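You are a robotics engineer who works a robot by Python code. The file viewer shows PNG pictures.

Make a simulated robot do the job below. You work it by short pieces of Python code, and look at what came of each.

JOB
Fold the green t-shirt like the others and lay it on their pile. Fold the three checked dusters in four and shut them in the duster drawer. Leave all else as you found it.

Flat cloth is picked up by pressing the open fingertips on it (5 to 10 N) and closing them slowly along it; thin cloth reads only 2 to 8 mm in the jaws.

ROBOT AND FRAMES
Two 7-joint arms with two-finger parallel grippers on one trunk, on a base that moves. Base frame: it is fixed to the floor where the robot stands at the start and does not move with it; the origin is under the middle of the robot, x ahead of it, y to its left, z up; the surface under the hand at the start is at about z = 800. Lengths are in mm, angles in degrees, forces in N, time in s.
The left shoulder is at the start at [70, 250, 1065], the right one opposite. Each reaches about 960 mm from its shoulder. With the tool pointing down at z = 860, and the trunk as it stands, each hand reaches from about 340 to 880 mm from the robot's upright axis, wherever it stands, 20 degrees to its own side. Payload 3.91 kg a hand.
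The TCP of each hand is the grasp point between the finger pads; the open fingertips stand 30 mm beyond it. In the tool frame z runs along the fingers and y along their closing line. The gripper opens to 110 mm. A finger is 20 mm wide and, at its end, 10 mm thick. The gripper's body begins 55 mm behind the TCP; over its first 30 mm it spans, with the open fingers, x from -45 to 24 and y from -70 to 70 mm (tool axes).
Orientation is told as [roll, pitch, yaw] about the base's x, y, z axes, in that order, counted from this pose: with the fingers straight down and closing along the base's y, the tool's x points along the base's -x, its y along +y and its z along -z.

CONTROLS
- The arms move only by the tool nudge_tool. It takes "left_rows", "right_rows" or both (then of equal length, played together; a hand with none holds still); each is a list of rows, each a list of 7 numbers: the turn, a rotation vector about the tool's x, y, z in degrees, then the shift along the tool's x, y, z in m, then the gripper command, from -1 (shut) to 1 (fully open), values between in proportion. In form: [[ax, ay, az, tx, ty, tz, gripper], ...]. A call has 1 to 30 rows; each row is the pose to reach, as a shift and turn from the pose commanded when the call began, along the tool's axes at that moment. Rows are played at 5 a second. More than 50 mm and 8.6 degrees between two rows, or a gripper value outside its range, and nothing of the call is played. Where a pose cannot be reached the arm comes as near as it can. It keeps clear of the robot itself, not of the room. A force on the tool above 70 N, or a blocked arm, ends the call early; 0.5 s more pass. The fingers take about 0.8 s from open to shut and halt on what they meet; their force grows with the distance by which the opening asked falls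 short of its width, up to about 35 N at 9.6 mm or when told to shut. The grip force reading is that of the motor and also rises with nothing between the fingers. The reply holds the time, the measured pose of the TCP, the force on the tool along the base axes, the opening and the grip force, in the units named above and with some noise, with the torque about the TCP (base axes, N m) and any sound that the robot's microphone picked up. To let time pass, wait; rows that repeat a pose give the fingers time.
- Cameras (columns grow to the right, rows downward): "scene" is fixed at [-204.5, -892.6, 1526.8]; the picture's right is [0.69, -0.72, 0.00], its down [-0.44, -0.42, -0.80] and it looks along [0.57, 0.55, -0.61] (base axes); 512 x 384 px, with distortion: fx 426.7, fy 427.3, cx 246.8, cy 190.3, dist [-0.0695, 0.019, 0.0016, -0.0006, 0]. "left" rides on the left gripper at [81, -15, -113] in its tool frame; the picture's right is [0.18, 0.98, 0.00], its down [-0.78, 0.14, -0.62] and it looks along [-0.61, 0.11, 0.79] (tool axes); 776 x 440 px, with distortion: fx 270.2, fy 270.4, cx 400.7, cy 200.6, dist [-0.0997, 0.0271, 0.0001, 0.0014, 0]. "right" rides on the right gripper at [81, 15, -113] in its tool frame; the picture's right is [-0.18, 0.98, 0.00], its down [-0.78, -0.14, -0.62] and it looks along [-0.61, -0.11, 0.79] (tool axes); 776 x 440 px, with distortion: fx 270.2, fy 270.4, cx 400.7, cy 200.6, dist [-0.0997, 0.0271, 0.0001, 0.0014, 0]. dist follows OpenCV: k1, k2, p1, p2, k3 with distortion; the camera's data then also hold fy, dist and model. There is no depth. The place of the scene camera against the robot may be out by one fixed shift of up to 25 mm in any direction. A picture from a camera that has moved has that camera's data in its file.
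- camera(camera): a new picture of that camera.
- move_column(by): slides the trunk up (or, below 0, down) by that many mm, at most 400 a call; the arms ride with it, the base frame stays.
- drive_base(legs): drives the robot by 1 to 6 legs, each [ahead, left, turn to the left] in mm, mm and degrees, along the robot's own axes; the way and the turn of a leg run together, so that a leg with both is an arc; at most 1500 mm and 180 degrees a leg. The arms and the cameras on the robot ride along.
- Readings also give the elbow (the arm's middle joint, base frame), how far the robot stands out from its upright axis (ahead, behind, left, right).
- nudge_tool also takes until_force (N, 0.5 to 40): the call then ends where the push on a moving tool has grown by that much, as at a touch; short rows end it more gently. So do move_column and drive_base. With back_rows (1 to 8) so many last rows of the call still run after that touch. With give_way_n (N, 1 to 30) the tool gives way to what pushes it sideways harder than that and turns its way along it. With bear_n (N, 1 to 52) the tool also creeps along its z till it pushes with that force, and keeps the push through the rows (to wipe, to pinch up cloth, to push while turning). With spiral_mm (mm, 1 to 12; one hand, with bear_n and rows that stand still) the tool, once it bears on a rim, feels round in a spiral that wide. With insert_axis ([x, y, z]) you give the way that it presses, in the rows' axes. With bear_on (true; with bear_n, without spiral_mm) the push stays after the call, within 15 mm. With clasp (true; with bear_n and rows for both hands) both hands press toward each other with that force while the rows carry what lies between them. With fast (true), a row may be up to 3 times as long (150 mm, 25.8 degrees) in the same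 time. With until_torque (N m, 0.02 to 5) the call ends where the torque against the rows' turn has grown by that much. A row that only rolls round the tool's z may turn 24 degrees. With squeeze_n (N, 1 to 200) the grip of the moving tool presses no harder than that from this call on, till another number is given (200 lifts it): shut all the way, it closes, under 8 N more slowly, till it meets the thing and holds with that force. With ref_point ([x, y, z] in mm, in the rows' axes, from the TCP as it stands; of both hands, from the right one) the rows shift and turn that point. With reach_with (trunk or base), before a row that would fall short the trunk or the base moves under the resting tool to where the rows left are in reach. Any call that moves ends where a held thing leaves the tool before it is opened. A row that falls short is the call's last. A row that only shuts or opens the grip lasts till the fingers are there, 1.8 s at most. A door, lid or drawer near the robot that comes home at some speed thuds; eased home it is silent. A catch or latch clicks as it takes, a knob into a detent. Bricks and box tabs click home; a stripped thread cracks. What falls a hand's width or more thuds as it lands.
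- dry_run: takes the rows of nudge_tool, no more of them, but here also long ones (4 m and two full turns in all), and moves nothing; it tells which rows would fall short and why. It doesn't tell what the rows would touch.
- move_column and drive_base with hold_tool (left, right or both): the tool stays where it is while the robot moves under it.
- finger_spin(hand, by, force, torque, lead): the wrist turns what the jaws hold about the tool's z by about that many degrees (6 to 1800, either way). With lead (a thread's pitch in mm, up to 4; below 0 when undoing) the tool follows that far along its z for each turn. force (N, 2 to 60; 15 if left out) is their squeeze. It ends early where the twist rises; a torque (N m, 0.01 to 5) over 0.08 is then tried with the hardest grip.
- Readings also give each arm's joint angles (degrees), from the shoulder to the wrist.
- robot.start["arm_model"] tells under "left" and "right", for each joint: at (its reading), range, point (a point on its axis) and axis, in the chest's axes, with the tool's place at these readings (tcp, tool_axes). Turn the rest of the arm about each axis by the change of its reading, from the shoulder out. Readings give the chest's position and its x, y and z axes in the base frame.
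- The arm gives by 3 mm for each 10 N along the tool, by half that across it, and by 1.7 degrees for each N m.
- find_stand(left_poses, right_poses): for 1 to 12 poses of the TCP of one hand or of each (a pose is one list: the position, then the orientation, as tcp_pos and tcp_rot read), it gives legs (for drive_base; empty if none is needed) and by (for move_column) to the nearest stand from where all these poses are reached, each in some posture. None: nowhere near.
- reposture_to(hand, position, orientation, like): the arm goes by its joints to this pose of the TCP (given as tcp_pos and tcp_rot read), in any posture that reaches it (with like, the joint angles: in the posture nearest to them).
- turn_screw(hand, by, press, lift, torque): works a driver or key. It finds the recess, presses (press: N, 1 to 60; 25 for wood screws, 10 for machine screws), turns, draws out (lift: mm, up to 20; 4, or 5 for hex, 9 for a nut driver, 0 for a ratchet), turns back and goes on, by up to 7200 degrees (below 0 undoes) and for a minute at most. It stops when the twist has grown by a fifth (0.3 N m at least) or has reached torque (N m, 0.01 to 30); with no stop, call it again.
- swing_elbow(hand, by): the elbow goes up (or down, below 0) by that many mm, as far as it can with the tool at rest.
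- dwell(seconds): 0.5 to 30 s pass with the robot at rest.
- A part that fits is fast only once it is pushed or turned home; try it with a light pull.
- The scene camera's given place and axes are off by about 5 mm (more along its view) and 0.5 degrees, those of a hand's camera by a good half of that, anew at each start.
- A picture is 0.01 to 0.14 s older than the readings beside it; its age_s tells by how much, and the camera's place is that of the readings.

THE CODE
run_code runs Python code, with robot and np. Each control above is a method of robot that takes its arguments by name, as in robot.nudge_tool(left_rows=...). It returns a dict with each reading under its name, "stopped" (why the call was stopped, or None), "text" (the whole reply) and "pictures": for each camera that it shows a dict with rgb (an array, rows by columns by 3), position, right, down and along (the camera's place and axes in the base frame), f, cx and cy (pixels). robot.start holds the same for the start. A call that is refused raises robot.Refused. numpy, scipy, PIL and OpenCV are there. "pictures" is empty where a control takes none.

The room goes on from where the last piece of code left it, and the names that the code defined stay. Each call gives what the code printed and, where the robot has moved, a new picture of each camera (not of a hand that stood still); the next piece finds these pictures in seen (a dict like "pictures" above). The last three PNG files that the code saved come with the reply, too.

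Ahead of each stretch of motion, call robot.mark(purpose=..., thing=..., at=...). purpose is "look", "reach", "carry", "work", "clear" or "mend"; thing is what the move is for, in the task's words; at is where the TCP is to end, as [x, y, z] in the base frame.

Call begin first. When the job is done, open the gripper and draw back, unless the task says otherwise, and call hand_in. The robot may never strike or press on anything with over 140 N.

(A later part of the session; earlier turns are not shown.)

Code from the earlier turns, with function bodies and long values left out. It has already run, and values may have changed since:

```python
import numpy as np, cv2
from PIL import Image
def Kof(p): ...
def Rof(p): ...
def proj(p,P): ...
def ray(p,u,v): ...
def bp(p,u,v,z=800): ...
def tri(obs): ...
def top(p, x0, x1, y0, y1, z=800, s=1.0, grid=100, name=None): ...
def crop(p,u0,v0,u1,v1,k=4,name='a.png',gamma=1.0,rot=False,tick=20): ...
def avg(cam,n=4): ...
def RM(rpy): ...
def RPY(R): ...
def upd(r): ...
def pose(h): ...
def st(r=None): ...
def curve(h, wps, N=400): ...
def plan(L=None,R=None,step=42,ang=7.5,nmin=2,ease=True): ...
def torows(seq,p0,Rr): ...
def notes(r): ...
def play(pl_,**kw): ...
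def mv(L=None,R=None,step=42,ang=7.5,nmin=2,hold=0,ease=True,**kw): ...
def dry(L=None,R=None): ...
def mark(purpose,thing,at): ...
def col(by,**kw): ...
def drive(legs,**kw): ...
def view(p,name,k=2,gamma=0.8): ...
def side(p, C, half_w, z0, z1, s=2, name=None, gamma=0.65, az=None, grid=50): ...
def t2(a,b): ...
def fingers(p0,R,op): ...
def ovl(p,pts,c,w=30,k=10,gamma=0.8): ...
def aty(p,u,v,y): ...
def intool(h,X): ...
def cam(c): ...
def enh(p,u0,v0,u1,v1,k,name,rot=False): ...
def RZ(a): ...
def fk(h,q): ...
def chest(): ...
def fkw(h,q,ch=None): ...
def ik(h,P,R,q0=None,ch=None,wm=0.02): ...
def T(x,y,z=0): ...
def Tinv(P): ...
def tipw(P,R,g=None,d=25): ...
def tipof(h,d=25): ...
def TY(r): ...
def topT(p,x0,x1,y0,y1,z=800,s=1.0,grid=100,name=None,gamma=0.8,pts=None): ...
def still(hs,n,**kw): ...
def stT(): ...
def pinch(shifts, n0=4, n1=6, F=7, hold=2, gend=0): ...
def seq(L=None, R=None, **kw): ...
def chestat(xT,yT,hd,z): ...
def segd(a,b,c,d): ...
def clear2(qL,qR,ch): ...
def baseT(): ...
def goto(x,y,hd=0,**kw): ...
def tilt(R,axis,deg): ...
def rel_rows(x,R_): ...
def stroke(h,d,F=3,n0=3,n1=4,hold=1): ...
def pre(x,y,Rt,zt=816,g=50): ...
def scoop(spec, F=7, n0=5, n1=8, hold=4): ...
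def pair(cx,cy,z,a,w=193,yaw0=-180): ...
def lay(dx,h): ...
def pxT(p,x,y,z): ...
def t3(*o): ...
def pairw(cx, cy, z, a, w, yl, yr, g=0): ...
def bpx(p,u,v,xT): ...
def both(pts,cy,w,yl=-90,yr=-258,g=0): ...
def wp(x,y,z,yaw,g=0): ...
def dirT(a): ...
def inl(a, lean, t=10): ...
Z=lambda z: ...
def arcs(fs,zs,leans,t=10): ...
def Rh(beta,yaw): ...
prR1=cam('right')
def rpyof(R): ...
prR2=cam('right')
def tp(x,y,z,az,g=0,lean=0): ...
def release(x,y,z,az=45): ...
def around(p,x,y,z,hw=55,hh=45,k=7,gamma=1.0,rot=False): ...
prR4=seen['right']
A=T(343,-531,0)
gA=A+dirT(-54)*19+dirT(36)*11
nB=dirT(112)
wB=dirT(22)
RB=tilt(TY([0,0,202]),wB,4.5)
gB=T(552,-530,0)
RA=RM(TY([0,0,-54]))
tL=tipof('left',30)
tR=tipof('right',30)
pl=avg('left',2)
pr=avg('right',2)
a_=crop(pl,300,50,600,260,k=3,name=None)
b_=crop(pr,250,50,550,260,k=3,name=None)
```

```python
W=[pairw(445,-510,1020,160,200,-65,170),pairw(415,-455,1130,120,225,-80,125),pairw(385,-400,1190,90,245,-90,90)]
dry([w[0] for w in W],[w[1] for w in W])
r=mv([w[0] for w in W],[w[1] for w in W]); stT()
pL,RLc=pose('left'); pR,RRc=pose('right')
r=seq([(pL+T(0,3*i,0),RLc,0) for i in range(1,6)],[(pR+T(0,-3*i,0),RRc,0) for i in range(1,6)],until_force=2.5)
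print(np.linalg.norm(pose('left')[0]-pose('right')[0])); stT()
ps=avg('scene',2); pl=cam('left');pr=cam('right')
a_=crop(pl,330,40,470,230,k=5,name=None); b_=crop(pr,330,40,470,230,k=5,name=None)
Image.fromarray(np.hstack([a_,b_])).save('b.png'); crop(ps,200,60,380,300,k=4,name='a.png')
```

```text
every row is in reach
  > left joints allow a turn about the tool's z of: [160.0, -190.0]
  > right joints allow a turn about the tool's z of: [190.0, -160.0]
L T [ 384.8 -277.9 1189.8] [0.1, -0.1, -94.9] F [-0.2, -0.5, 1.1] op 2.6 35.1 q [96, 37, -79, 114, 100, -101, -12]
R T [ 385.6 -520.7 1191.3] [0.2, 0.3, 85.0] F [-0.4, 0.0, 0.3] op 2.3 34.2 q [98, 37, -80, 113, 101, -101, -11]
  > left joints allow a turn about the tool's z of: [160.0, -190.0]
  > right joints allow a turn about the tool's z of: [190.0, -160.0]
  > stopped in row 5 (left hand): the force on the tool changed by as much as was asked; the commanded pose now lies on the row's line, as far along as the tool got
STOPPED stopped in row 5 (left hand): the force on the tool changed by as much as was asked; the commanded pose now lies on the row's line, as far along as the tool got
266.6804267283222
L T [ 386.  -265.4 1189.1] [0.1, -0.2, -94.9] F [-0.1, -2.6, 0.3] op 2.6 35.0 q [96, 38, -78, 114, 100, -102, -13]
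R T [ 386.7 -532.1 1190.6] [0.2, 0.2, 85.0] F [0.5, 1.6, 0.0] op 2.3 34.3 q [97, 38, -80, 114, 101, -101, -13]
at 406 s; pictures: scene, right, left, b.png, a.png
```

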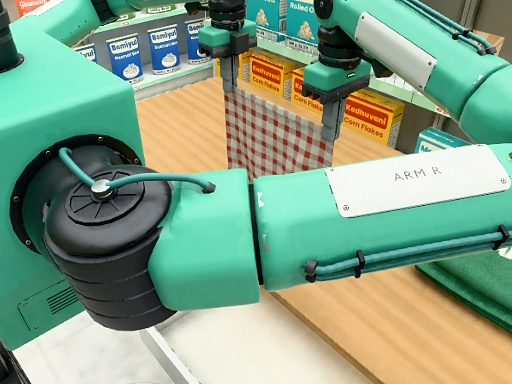

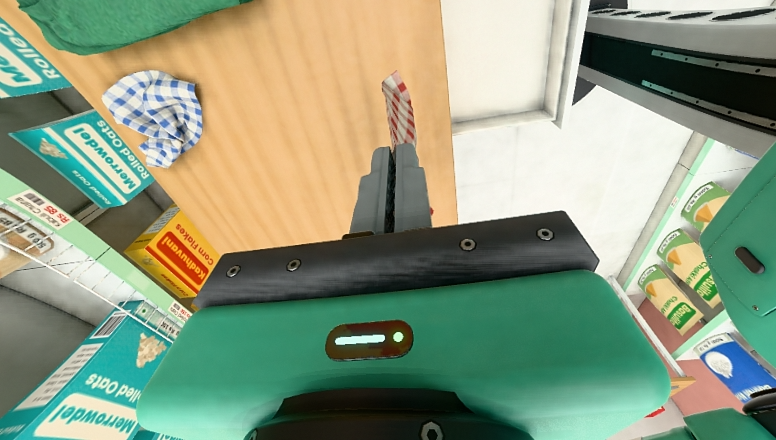

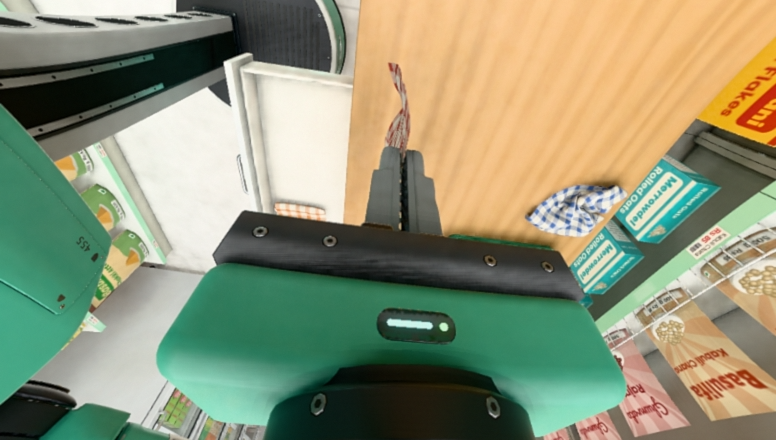

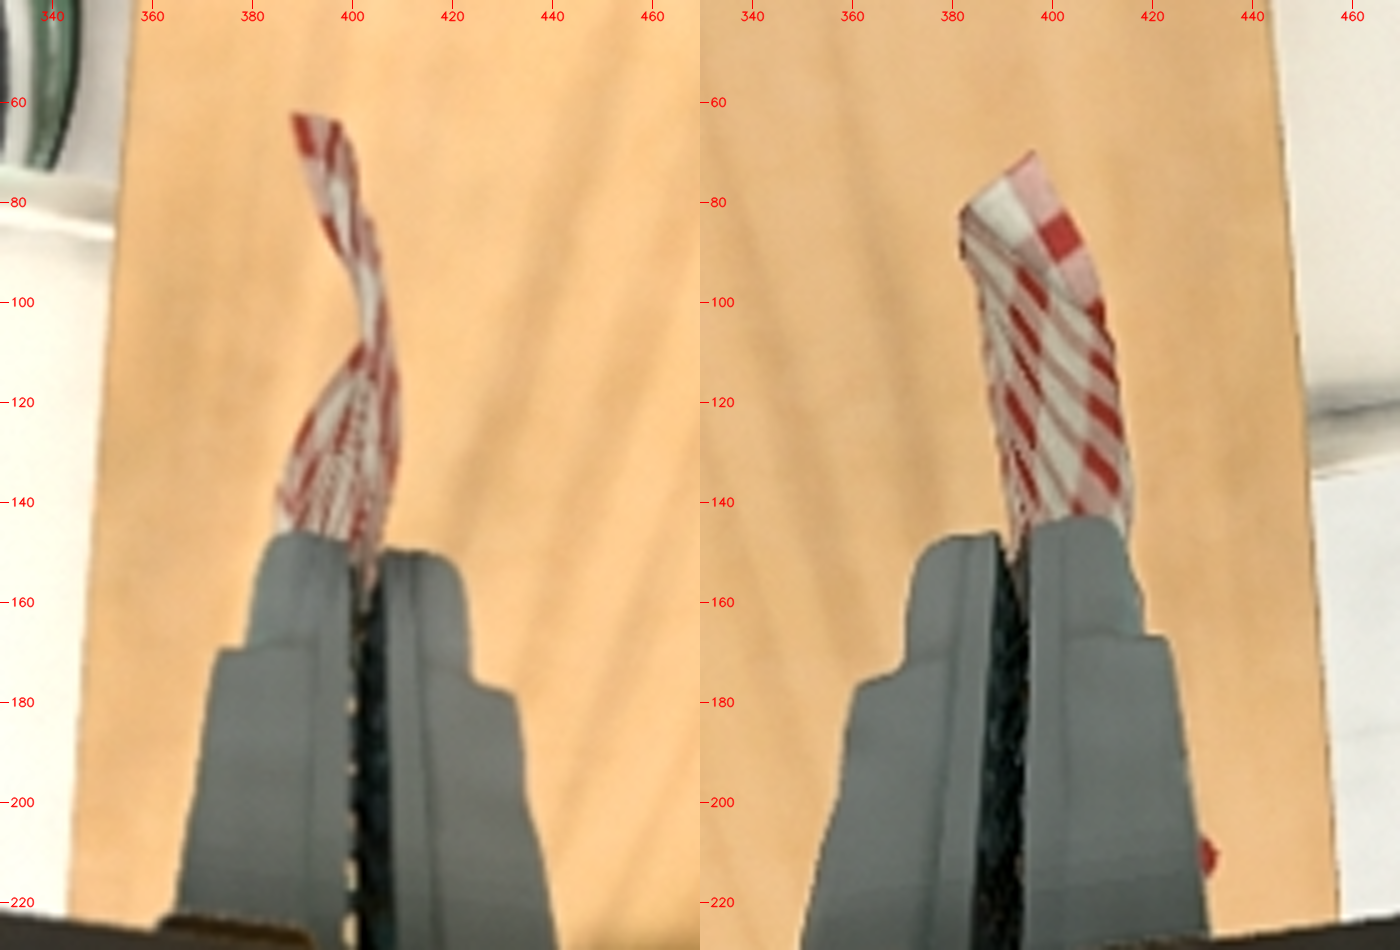

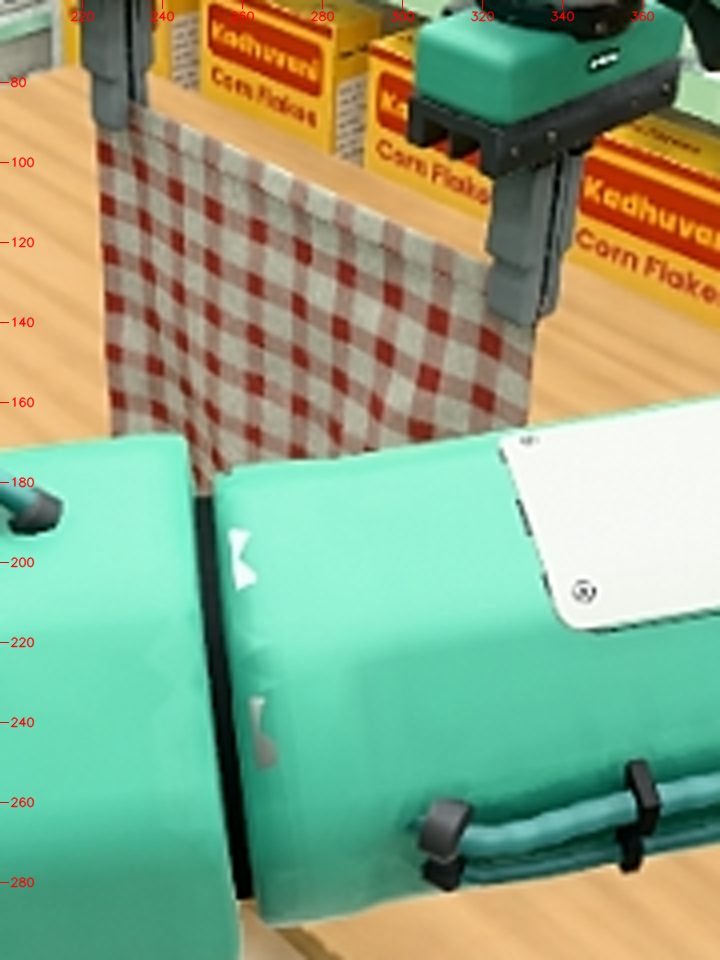

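```python
mark('work','red checked duster',T(640,-399,862))
L_,R_=both([(345,1115),(342,1075),(400,995),(495,905),(585,850),(640,832)],-399,262,-90,90)
dry(L_,R_)
r=mv(L_,R_,step=32); stT()
ps=avg('scene',3); pl=avg('left',2);pr=avg('right',2)
a_=topT(pl,300,700,-420,-200,z=802,s=2.5,grid=50); b_=topT(pr,300,700,-600,-380,z=802,s=2.5,grid=50)
Image.fromarray(np.hstack([a_,b_])).save('b.png')
```

```text
every row is in reach
  > left joints allow a turn about the tool's z of: [110.0, -230.0]
  > right joints allow a turn about the tool's z of: [230.0, -110.0]
L T [ 640.9 -267.1  861.4] [-0.2, 0.3, -94.8] F [0.3, -0.3, 0.2] op 2.6 35.2 q [73, 14, -90, 48, 80, -76, -54]
R T [ 640.7 -531.2  861.6] [0.1, 0.3, 85.6] F [-0.3, 0.5, 0.2] op 2.3 34.0 q [74, 14, -92, 49, 81, -75, -54]
at 410 s; pictures: scene, right, left, b.png
```

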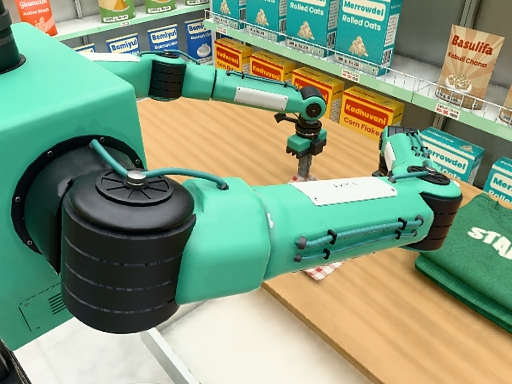

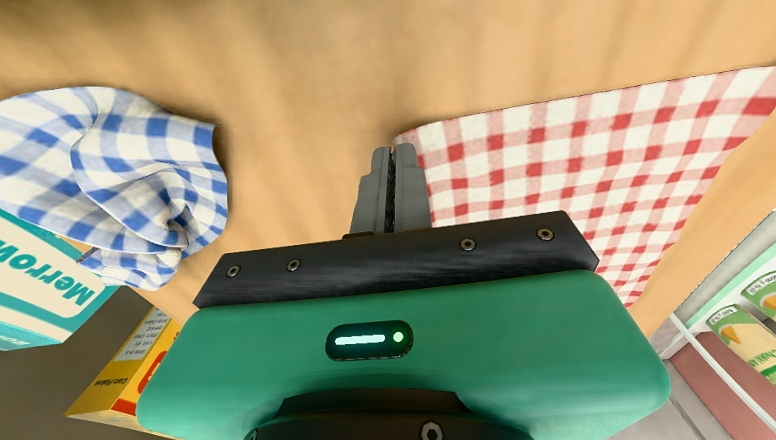

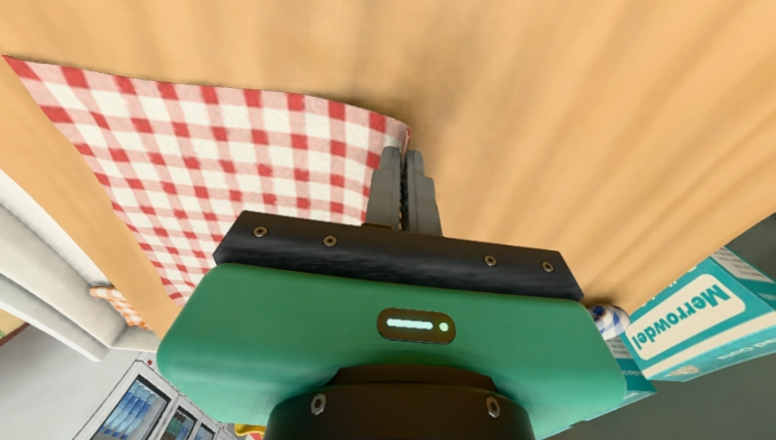

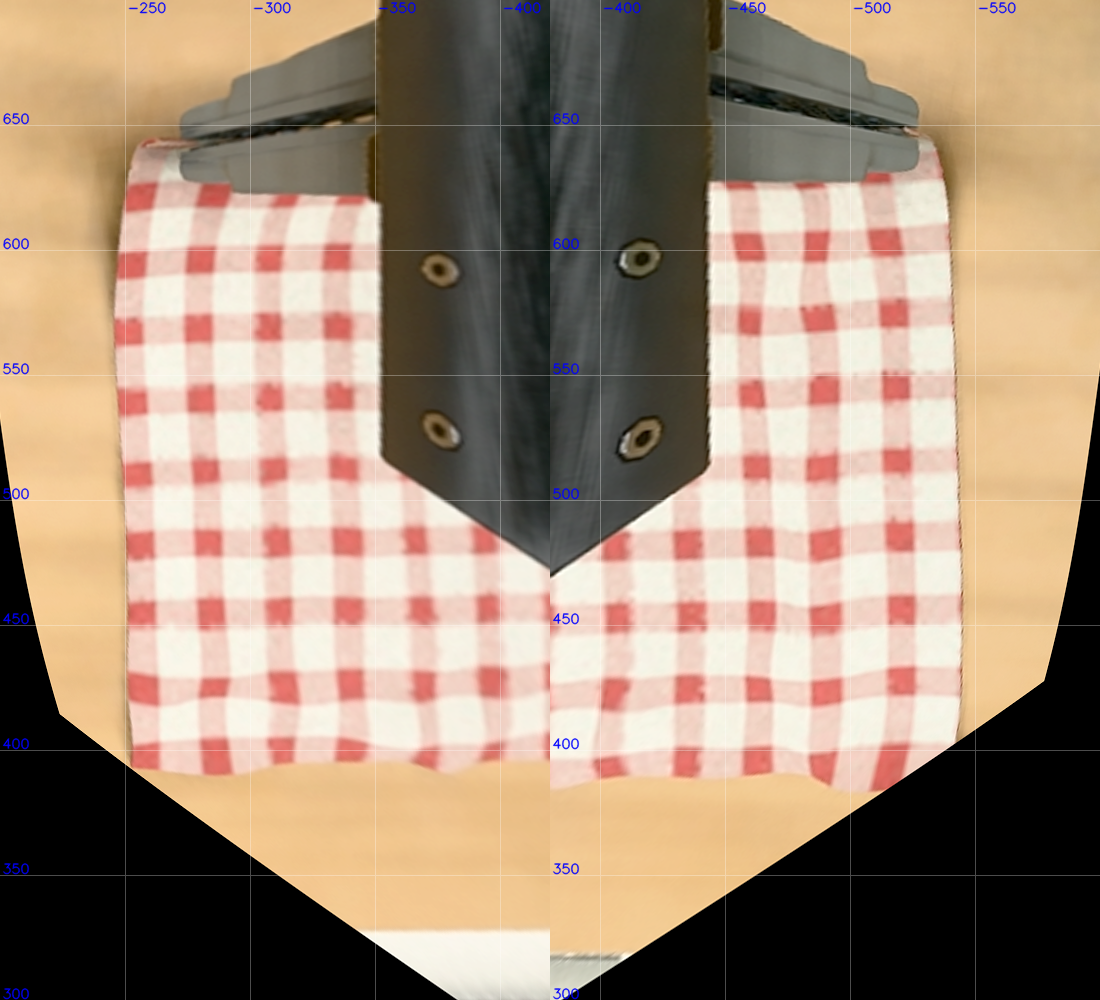

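```python
prB1=pr; print(Tinv(bp(ps,318,281,802)).round())
mark('work','red checked duster',T(405,-400,843))
pts=[(590,882),(525,903),(455,872),(407,816)]
L_=[wp(x,-269,z,-90) for x,z in pts]; R_=[wp(x,-531,z,90) for x,z in pts]
r=mv(L_,R_,step=28); stT()
pl=avg('left',2);pr=avg('right',2)
a_=topT(pl,340,580,-380,-210,z=804,s=4,grid=20); b_=topT(pr,340,580,-590,-420,z=804,s=4,grid=20)
Image.fromarray(np.hstack([a_,b_])).save('b.png')
```

```text
[ 399. -541.  802.]
  > left joints allow a turn about the tool's z of: [160.0, -230.0]
  > right joints allow a turn about the tool's z of: [230.0, -160.0]
L T [ 406.6 -269.5  845.9] [-0.1, 0.0, -94.7] F [0.4, -0.1, 0.2] op 2.6 35.3 q [68, 35, -97, 103, 68, -75, -18]
R T [ 407.5 -531.8  846.8] [-0.3, -0.1, 85.1] F [0.4, 0.4, 0.0] op 2.3 34.5 q [69, 35, -98, 103, 68, -75, -18]
at 413 s; pictures: scene, right, left, b.png
```

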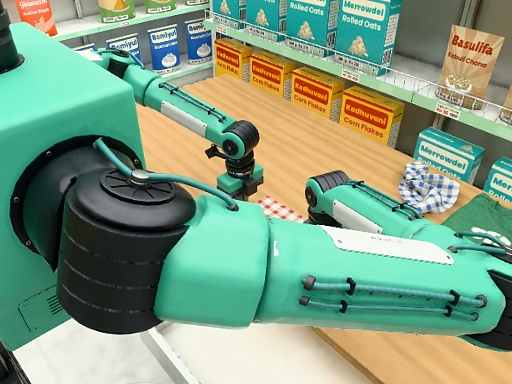

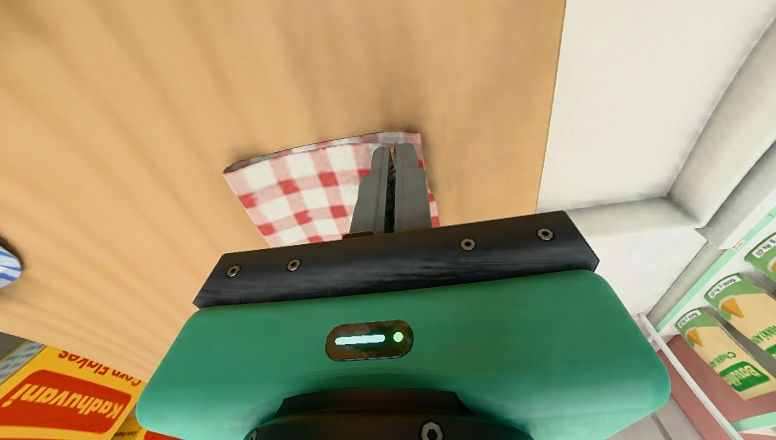

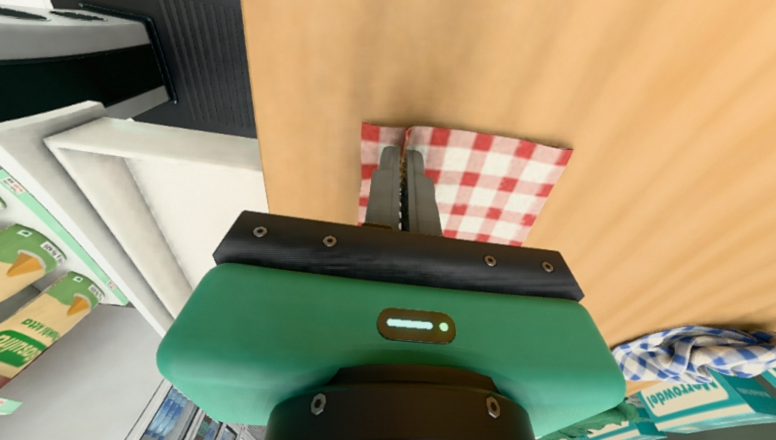

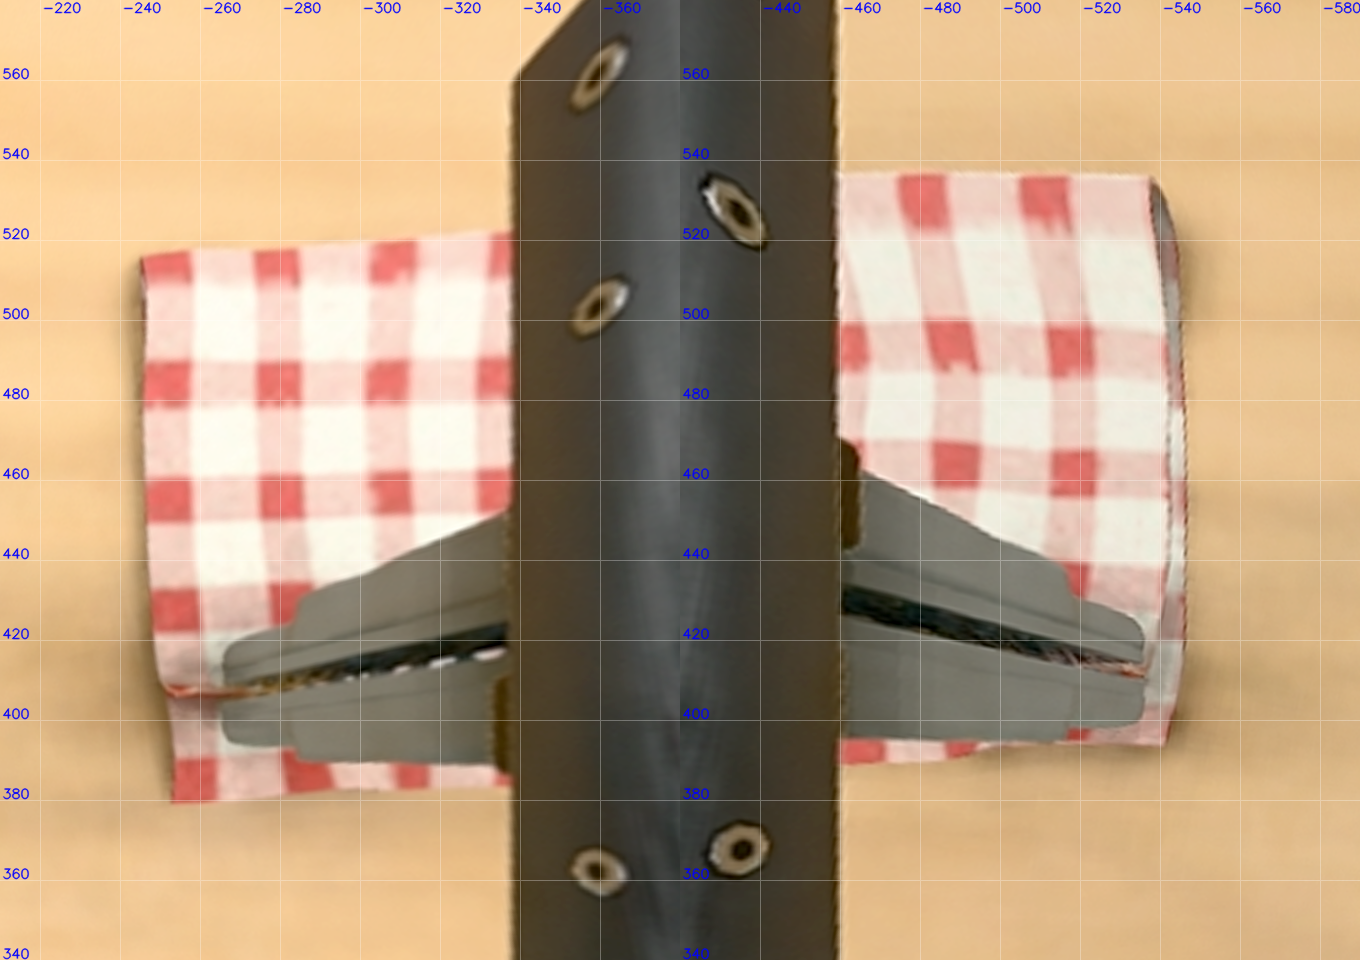

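```python
L_=[wp(407,-270,815,-90),wp(407,-270,811,-90)]; R_=[wp(412,-532,817,90),wp(415,-533,812,90)]
rows=[(-6,811,16),(-14,811,30),(-22,811,32),(-34,812,32),(-46,822,32),(-50,860,36),(-40,895,40)]
r=seq(L_,R_)
mark('clear','red checked duster',T(400,-400,940))
r=seq([wp(407+d_,-270,z,-90,g) for d_,z,g in rows],[wp(415+d_,-533,z,90,g) for d_,z,g in rows]); stT()
pl=avg('left',2);pr=avg('right',2)
a_=topT(pl,340,580,-420,-210,z=804,s=3.6,grid=20); b_=topT(pr,340,580,-590,-380,z=804,s=3.6,grid=20)
Image.fromarray(np.hstack([a_,b_])).save('b.png')
```

```text
> left joints allow a turn about the tool's z of: [160.0, -230.0]
  > right joints allow a turn about the tool's z of: [230.0, -150.0]
  > left joints allow a turn about the tool's z of: [160.0, -190.0]
  > right joints allow a turn about the tool's z of: [190.0, -160.0]
L T [ 368.3 -270.2  924.8] [0.3, 0.1, -94.7] F [-0.6, -0.6, -0.4] op 40.8 0.0 q [73, 38, -94, 115, 71, -83, -12]
R T [ 375.  -533.3  926.2] [0.2, -0.2, 85.1] F [0.6, 0.5, -0.3] op 40.2 0.1 q [75, 39, -95, 114, 73, -81, -13]
at 416 s; pictures: scene, right, left, b.png
```

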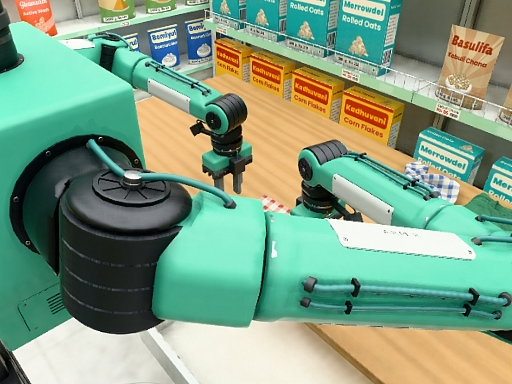

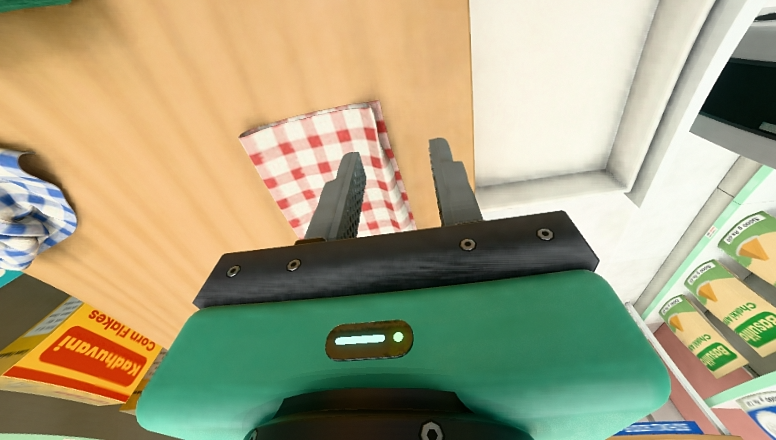

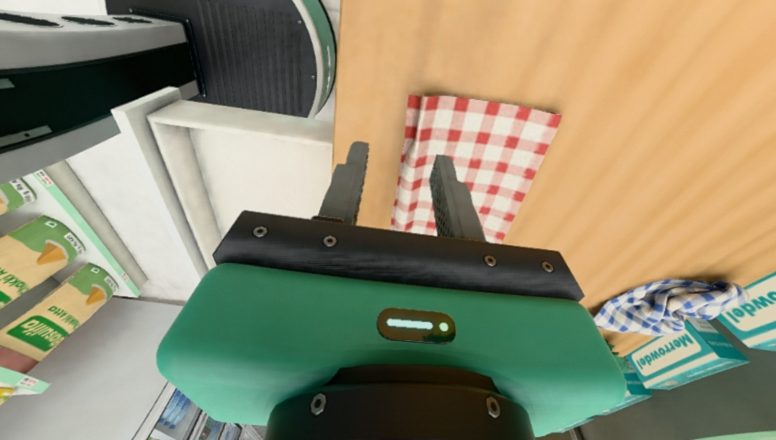

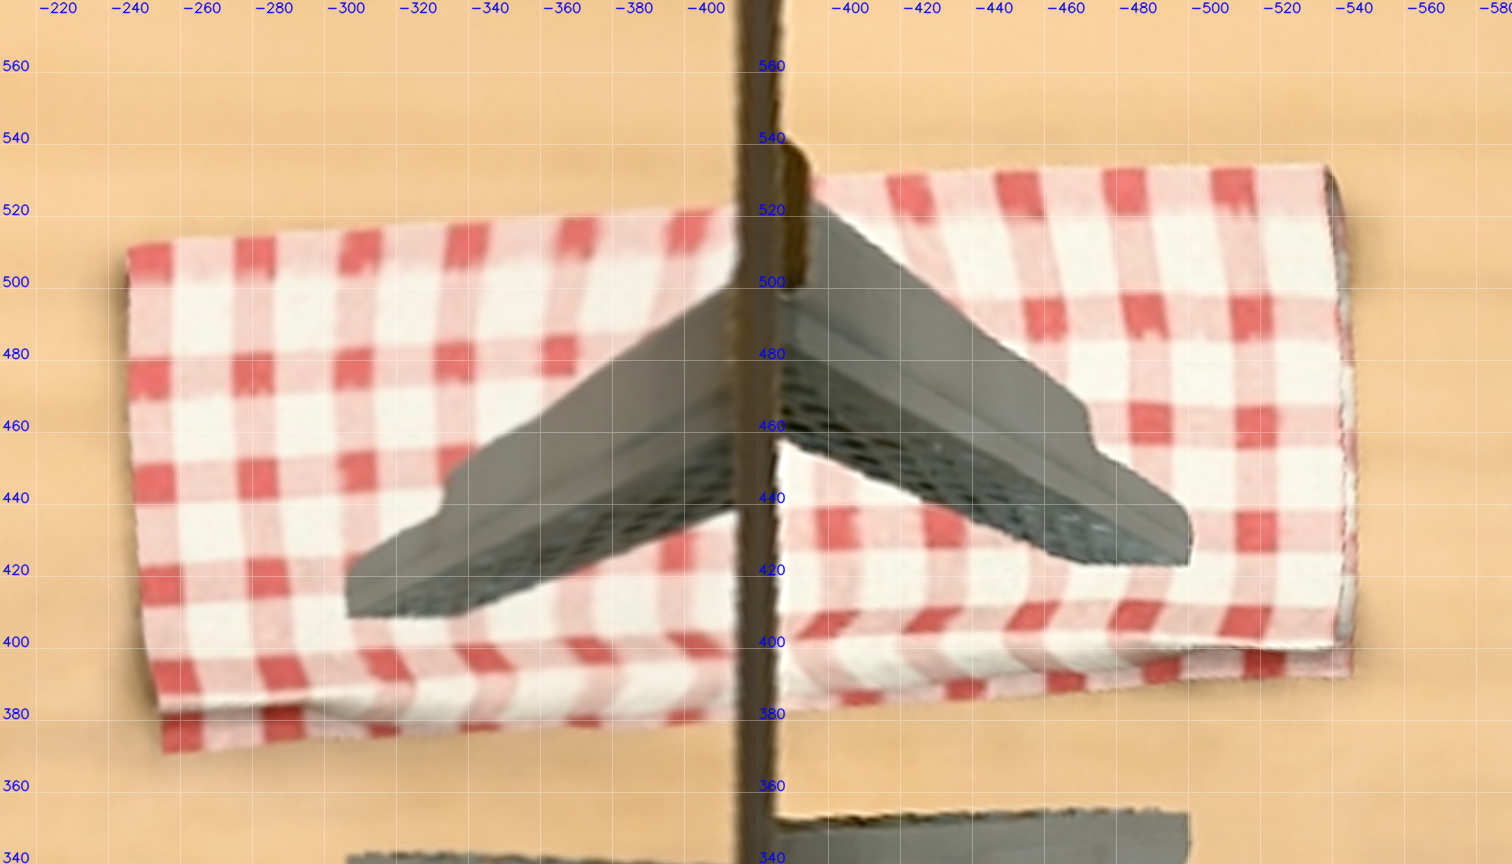

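```python
a_=crop(pl,380,80,480,240,k=7,name=None,gamma=1.2); b_=crop(pr,330,85,430,245,k=7,name=None,gamma=1.2)
Image.fromarray(np.hstack([a_,b_])).save('a.png')
```

```text
at 416 s; pictures: a.png
```

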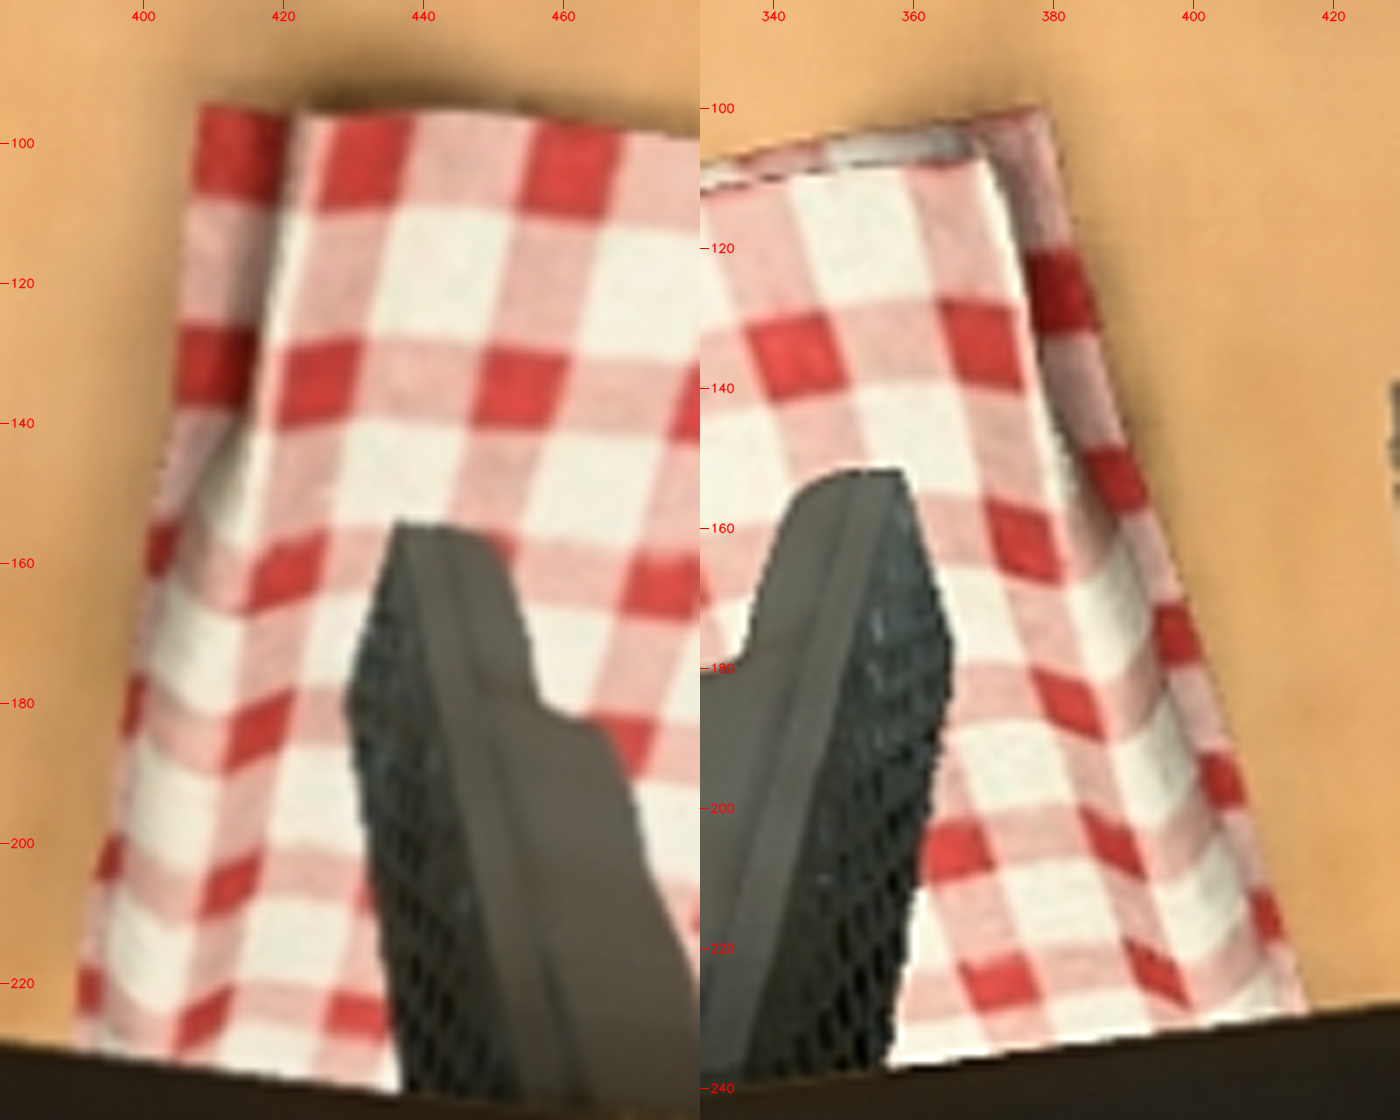

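```python
a=4.0; u=dirT(a); n=dirT(a+90); tt=12
A=T(372,-255,0); B=T(512,-245,0)
gL=A+u*36-n*13; gR=B-u*14-n*13
print(Tinv(gL),Tinv(gR),np.linalg.norm(gL-gR))
RL,RR=inl(a,3.5,tt)
Lw=[tipw(gL+Z(895)-u*25,tilt(TY([0,0,-35]),n,-6),42,30),tipw(gL+Z(850)-u*5,RL,40,30),tipw(gL+Z(813),RL,40,30)]
Rw=[tipw(T(510,-390,905),tilt(TY([0,0,145]),n,9),42,30),tipw(gR+Z(855)+u*6,RR,40,30),tipw(gR+Z(813),RR,40,30)]
RL2,RR2=inl(a,-15,tt)
for (pl_,Rl),(pr_,Rr) in (((gL+Z(813),RL),(gR+Z(813),RR)),((gL-n*250+Z(813),RL2),(gR-n*250+Z(813),RR2))):
    wl=tipw(pl_,Rl,0,30); wr=tipw(pr_,Rr,0,30)
    q1=ik('left',wl[0],wl[1]); q2=ik('right',wr[0],wr[1],q0=[70,20,-90,80,80,-80,-130]); print(q1,q2,clear2(q1[0],q2[0],None))
dry(Lw+[tipw(gL-n*125+Z(900),inl(a,-4,tt)[0],0,30),tipw(gL-n*250+Z(813),RL2,0,30)],Rw+[tipw(gR-n*125+Z(900),inl(a,-4,tt)[1],0,30),tipw(gR-n*250+Z(813),RR2,0,30)])
```

```text
[ 408.82 -265.46    0.  ] [ 498.94 -258.94    0.  ] 90.35677518934784
(array([ 52.,  38., -80., 109.,  47., -79.,  75.]), 0.0, 0.0, array([ 223.,   65., 1064.])) (array([  69.,  -17.,  -92.,   33.,   82.,  -86., -132.]), 0.1, 0.0, array([ 266., -537., 1127.])) 125
(array([ 65.,  -7., -97.,  71.,  55., -93.,  85.]), 0.0, 0.0, array([ 297., -243., 1099.])) (array([  65.,   25.,  -85.,   68.,   91.,  -77., -145.]), 0.0, 0.0, array([ 229., -821., 1112.])) 117
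every row is in reach
at 416 s; pictures: scene
```

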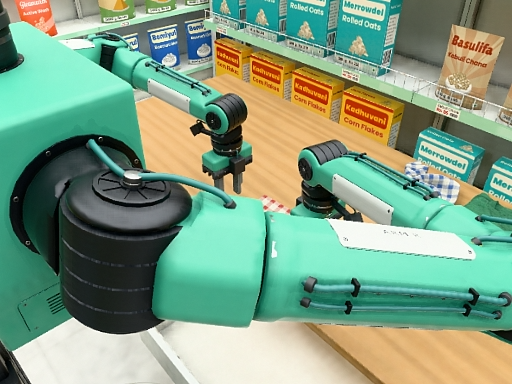

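```python
for lean in (13,17):
    Rl,Rr=inl(a,lean,tt)
    dry(Lw+[tipw(gL-n*10+Z(804),Rl,0,30)],Rw+[tipw(gR-n*10+Z(804),Rr,0,30)])
    wr=tipw(gR-n*10+Z(804),Rr,0,30); print(ik('right',wr[0],wr[1],q0=[70,-10,-90,40,80,-80,-130]))
```

```text
every row is in reach
(array([  67.,  -23.,  -90.,   23.,   73.,  -91., -134.]), 1.9, 0.7, array([ 250., -496., 1123.]))
right hand would fall short: row 9 (row 9: joint 2 at its end (1 is at the shoulder); short by 4.0 mm and 7.0 degrees; the last pose is in reach with the trunk moved by -100.0 mm; with reach_with the robot looks for a place from which the rows are in reach)
(array([  66.,  -23.,  -90.,   25.,   69.,  -92., -132.]), 6.6, 2.4, array([ 249., -495., 1121.]))
at 416 s; pictures: scene
```

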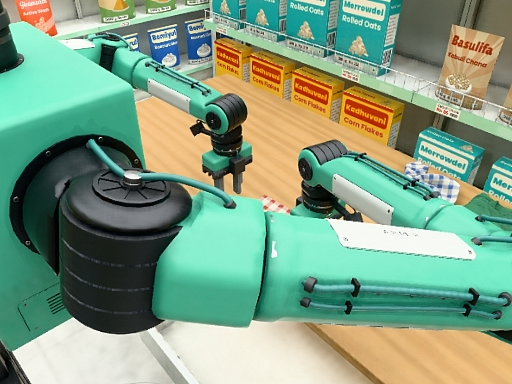

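```python
mark('reach','red checked duster',(gL+gR)/2+Z(843))
r=goto(-85,-355)
Rl,Rr=inl(a,17,tt)
Rw[0]=tipw(T(520,-370,905),tilt(TY([0,0,145]),n,9),42,30); Lw[0]=tipw(gL+Z(895)-u*22+n*15,tilt(TY([0,0,-35]),n,-6),42,30)
dry(Lw+[tipw(gL-n*10+Z(804),Rl,0,30)],Rw+[tipw(gR-n*10+Z(804),Rr,0,30)])
r=mv(Lw,Rw); stT()
pl=avg('left',2);pr=avg('right',2)
a_=crop(pl,280,60,520,230,k=3,name=None,rot=True); b_=crop(pr,280,60,520,230,k=3,name=None)
Image.fromarray(np.hstack([a_,b_])).save('a.png')
print(Tinv(tipof('left',30)).round(1),Tinv(tipof('right',30)).round(1))
```

```text
base T [ -85.9 -357.3    0.1]
every row is in reach
  > left joints allow a turn about the tool's z of: [290.0, -150.0]
  > right joints allow a turn about the tool's z of: [290.0, -40.0]
L T [ 402.2 -264.5  841.3] [-3.5, -12.0, -0.1] F [1.0, 0.5, -0.4] op 39.9 0.1 q [54, 34, -86, 112, 45, -81, 83]
R T [ 505.8 -256.2  842.1] [3.4, -12.0, 178.7] F [-0.2, -0.4, 0.0] op 40.2 0.0 q [71, -5, -97, 54, 86, -84, -123]
[ 408.6 -265.8  812. ] [ 499.7 -258.3  812.8]
at 421 s; pictures: scene, right, left, a.png
```

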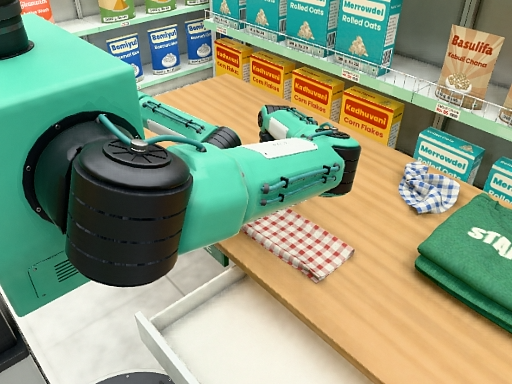

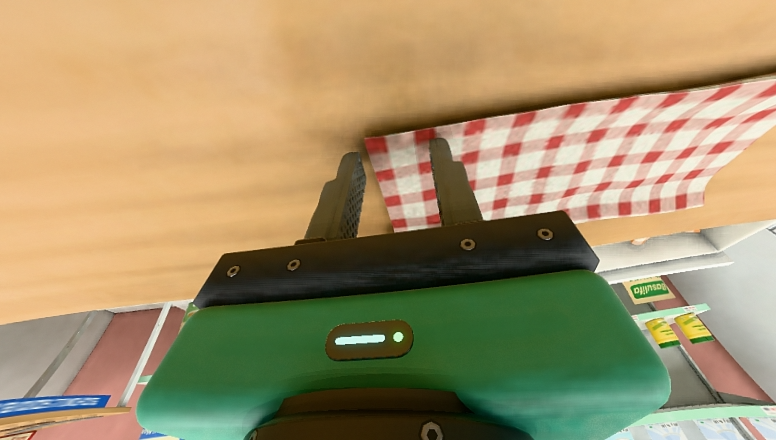

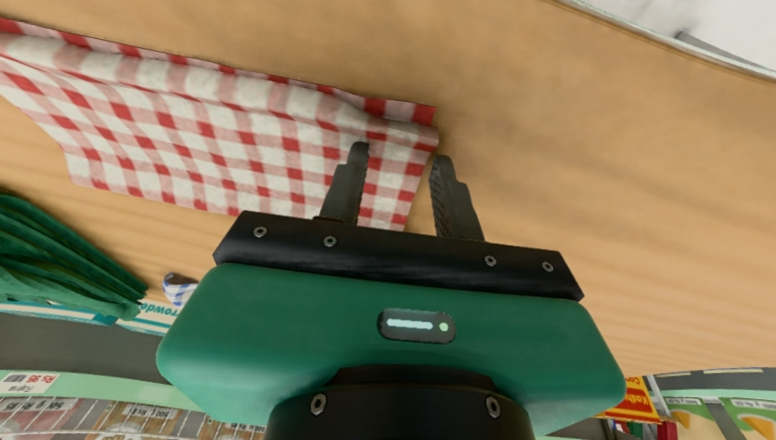

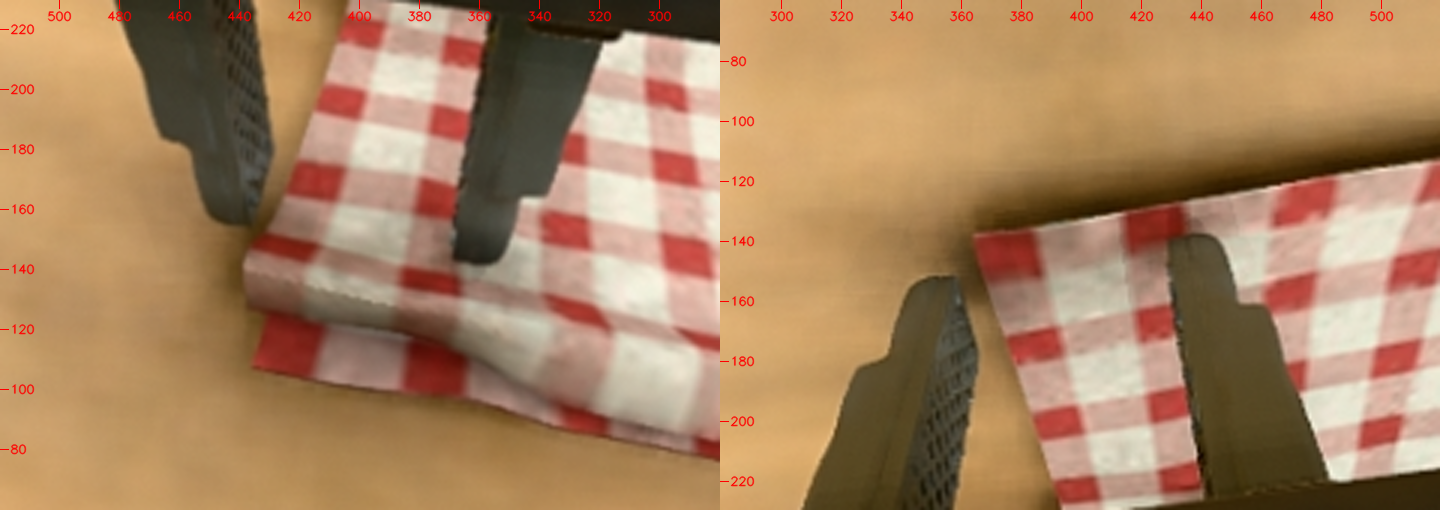

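```python
r=scoop({'left':(-u,3.0,-n*12-u*1),'right':(-u,3.0,-n*12-u*2)},F=7,n0=5,n1=7,hold=3); stT()
mark('work','red checked duster',(gL+gR)/2-n*250+Z(843))
tL=tipof('left',30); tR=tipof('right',30); print(Tinv(tL).round(1),Tinv(tR).round(1))
RLm,RRm=inl(a,6,tt)
r=mv([tipw(tL-n*12+Z(48),RLm,0,30)],[tipw(tR-n*12+Z(48),RRm,0,30)],step=25); stT()
pl=cam('left');pr=cam('right'); ps=avg('scene',2)
a_=crop(pl,280,40,520,230,k=3,name=None,rot=True); b_=crop(pr,280,40,520,230,k=3,name=None)
Image.fromarray(np.hstack([a_,b_])).save('a.png')
topT(ps,340,580,-590,-300,z=804,s=3,grid=20,name='b.png')
```

```text
> left joints allow a turn about the tool's z of: [300.0, -150.0]
  > right joints allow a turn about the tool's z of: [290.0, -50.0]
L T [ 402.9 -268.   832.5] [-17.0, -11.4, 2.7] F [0.6, 5.6, 6.4] op 2.7 13.5 q [50, 39, -82, 112, 46, -67, 80]
R T [ 503.  -258.1  832.6] [16.7, -11.8, 175.9] F [-0.6, 6.2, 5.7] op 3.0 34.7 q [71, -12, -101, 45, 82, -92, -122]
[ 409.7 -276.   804.4] [ 497.2 -266.8  804.5]
  > left joints allow a turn about the tool's z of: [290.0, -150.0]
  > right joints allow a turn about the tool's z of: [290.0, -50.0]
  off right 5.5
L T [ 406.2 -286.8  880.1] [-6.3, -12.2, 0.5] F [-0.8, 0.0, 0.5] op 2.7 12.9 q [56, 32, -82, 114, 48, -84, 84]
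R T [ 503.  -280.3  879.7] [6.8, -11.7, 177.7] F [-0.4, -0.5, -0.1] op 3.0 34.9 q [74, -2, -95, 62, 84, -89, -119]
at 427 s; pictures: scene, right, left, a.png, b.png
```

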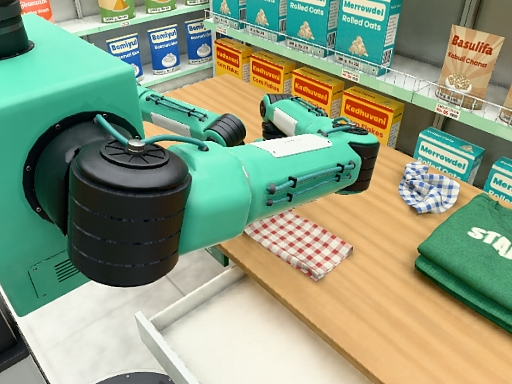

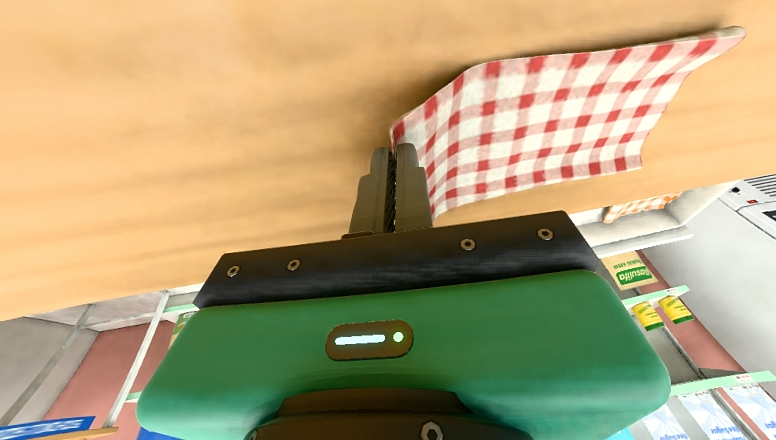

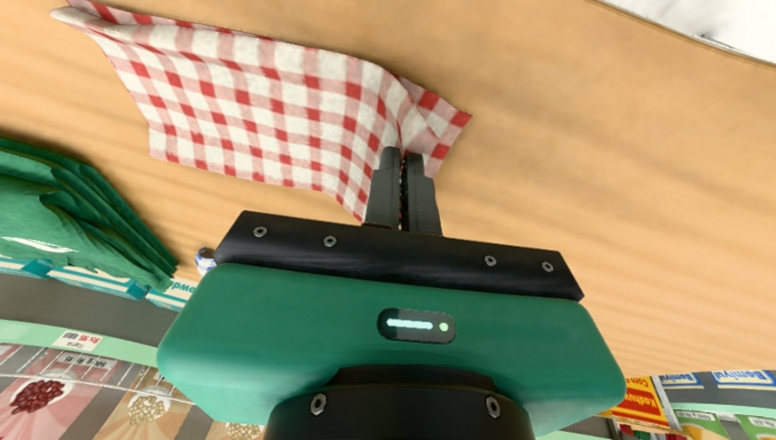

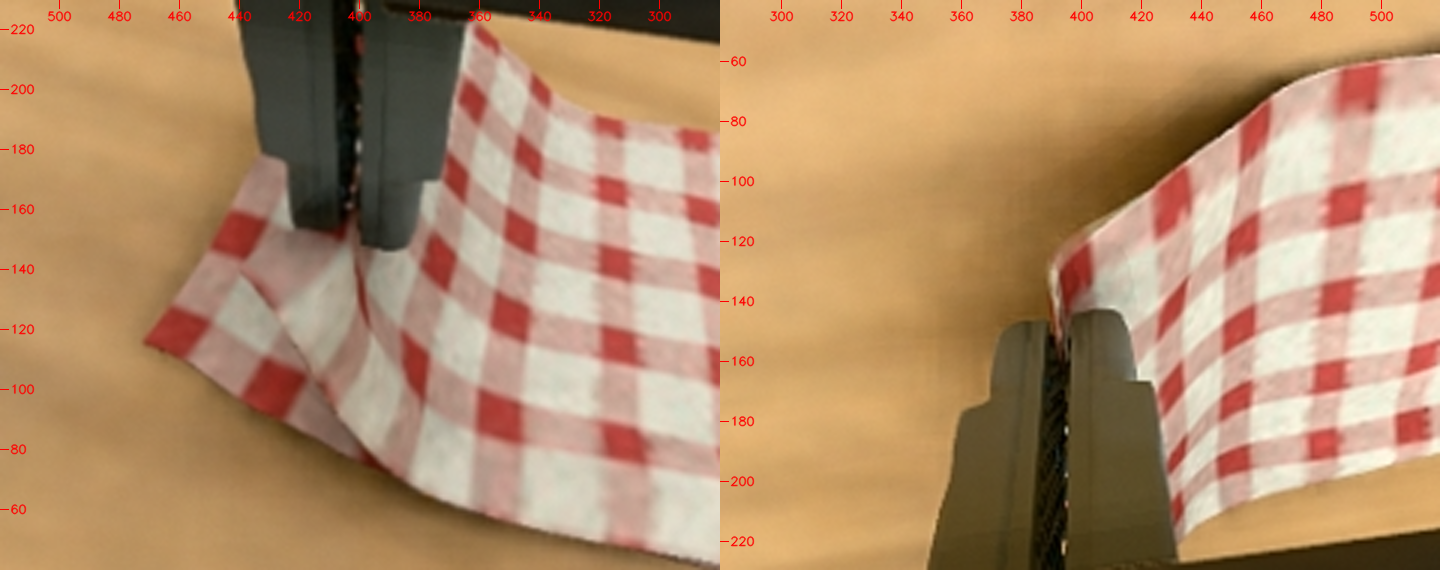

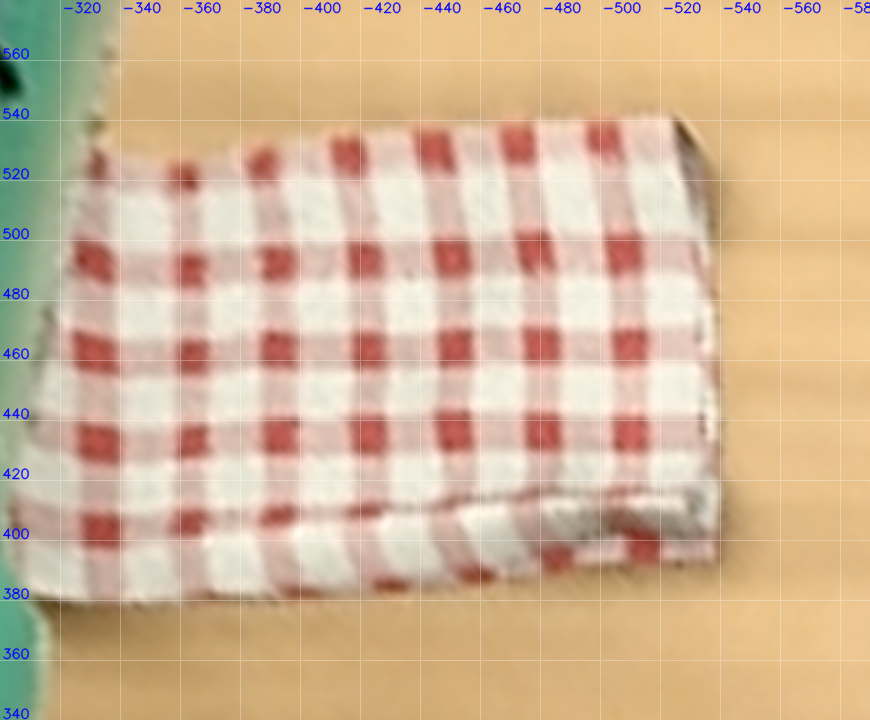

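```python
print([Tinv(bp(pl,u_,v_,802)).round() for u_,v_ in ((472,115),(452,148),(433,178),(400,77))])
a_=crop(pl,360,60,500,200,k=7,name='a.png',rot=True,gamma=0.8)
```

```text
[array([ 395., -249.,  802.]), array([ 427., -251.,  802.]), array([ 463., -255.,  802.]), array([ 384., -305.,  802.])]
at 427 s; pictures: a.png
```

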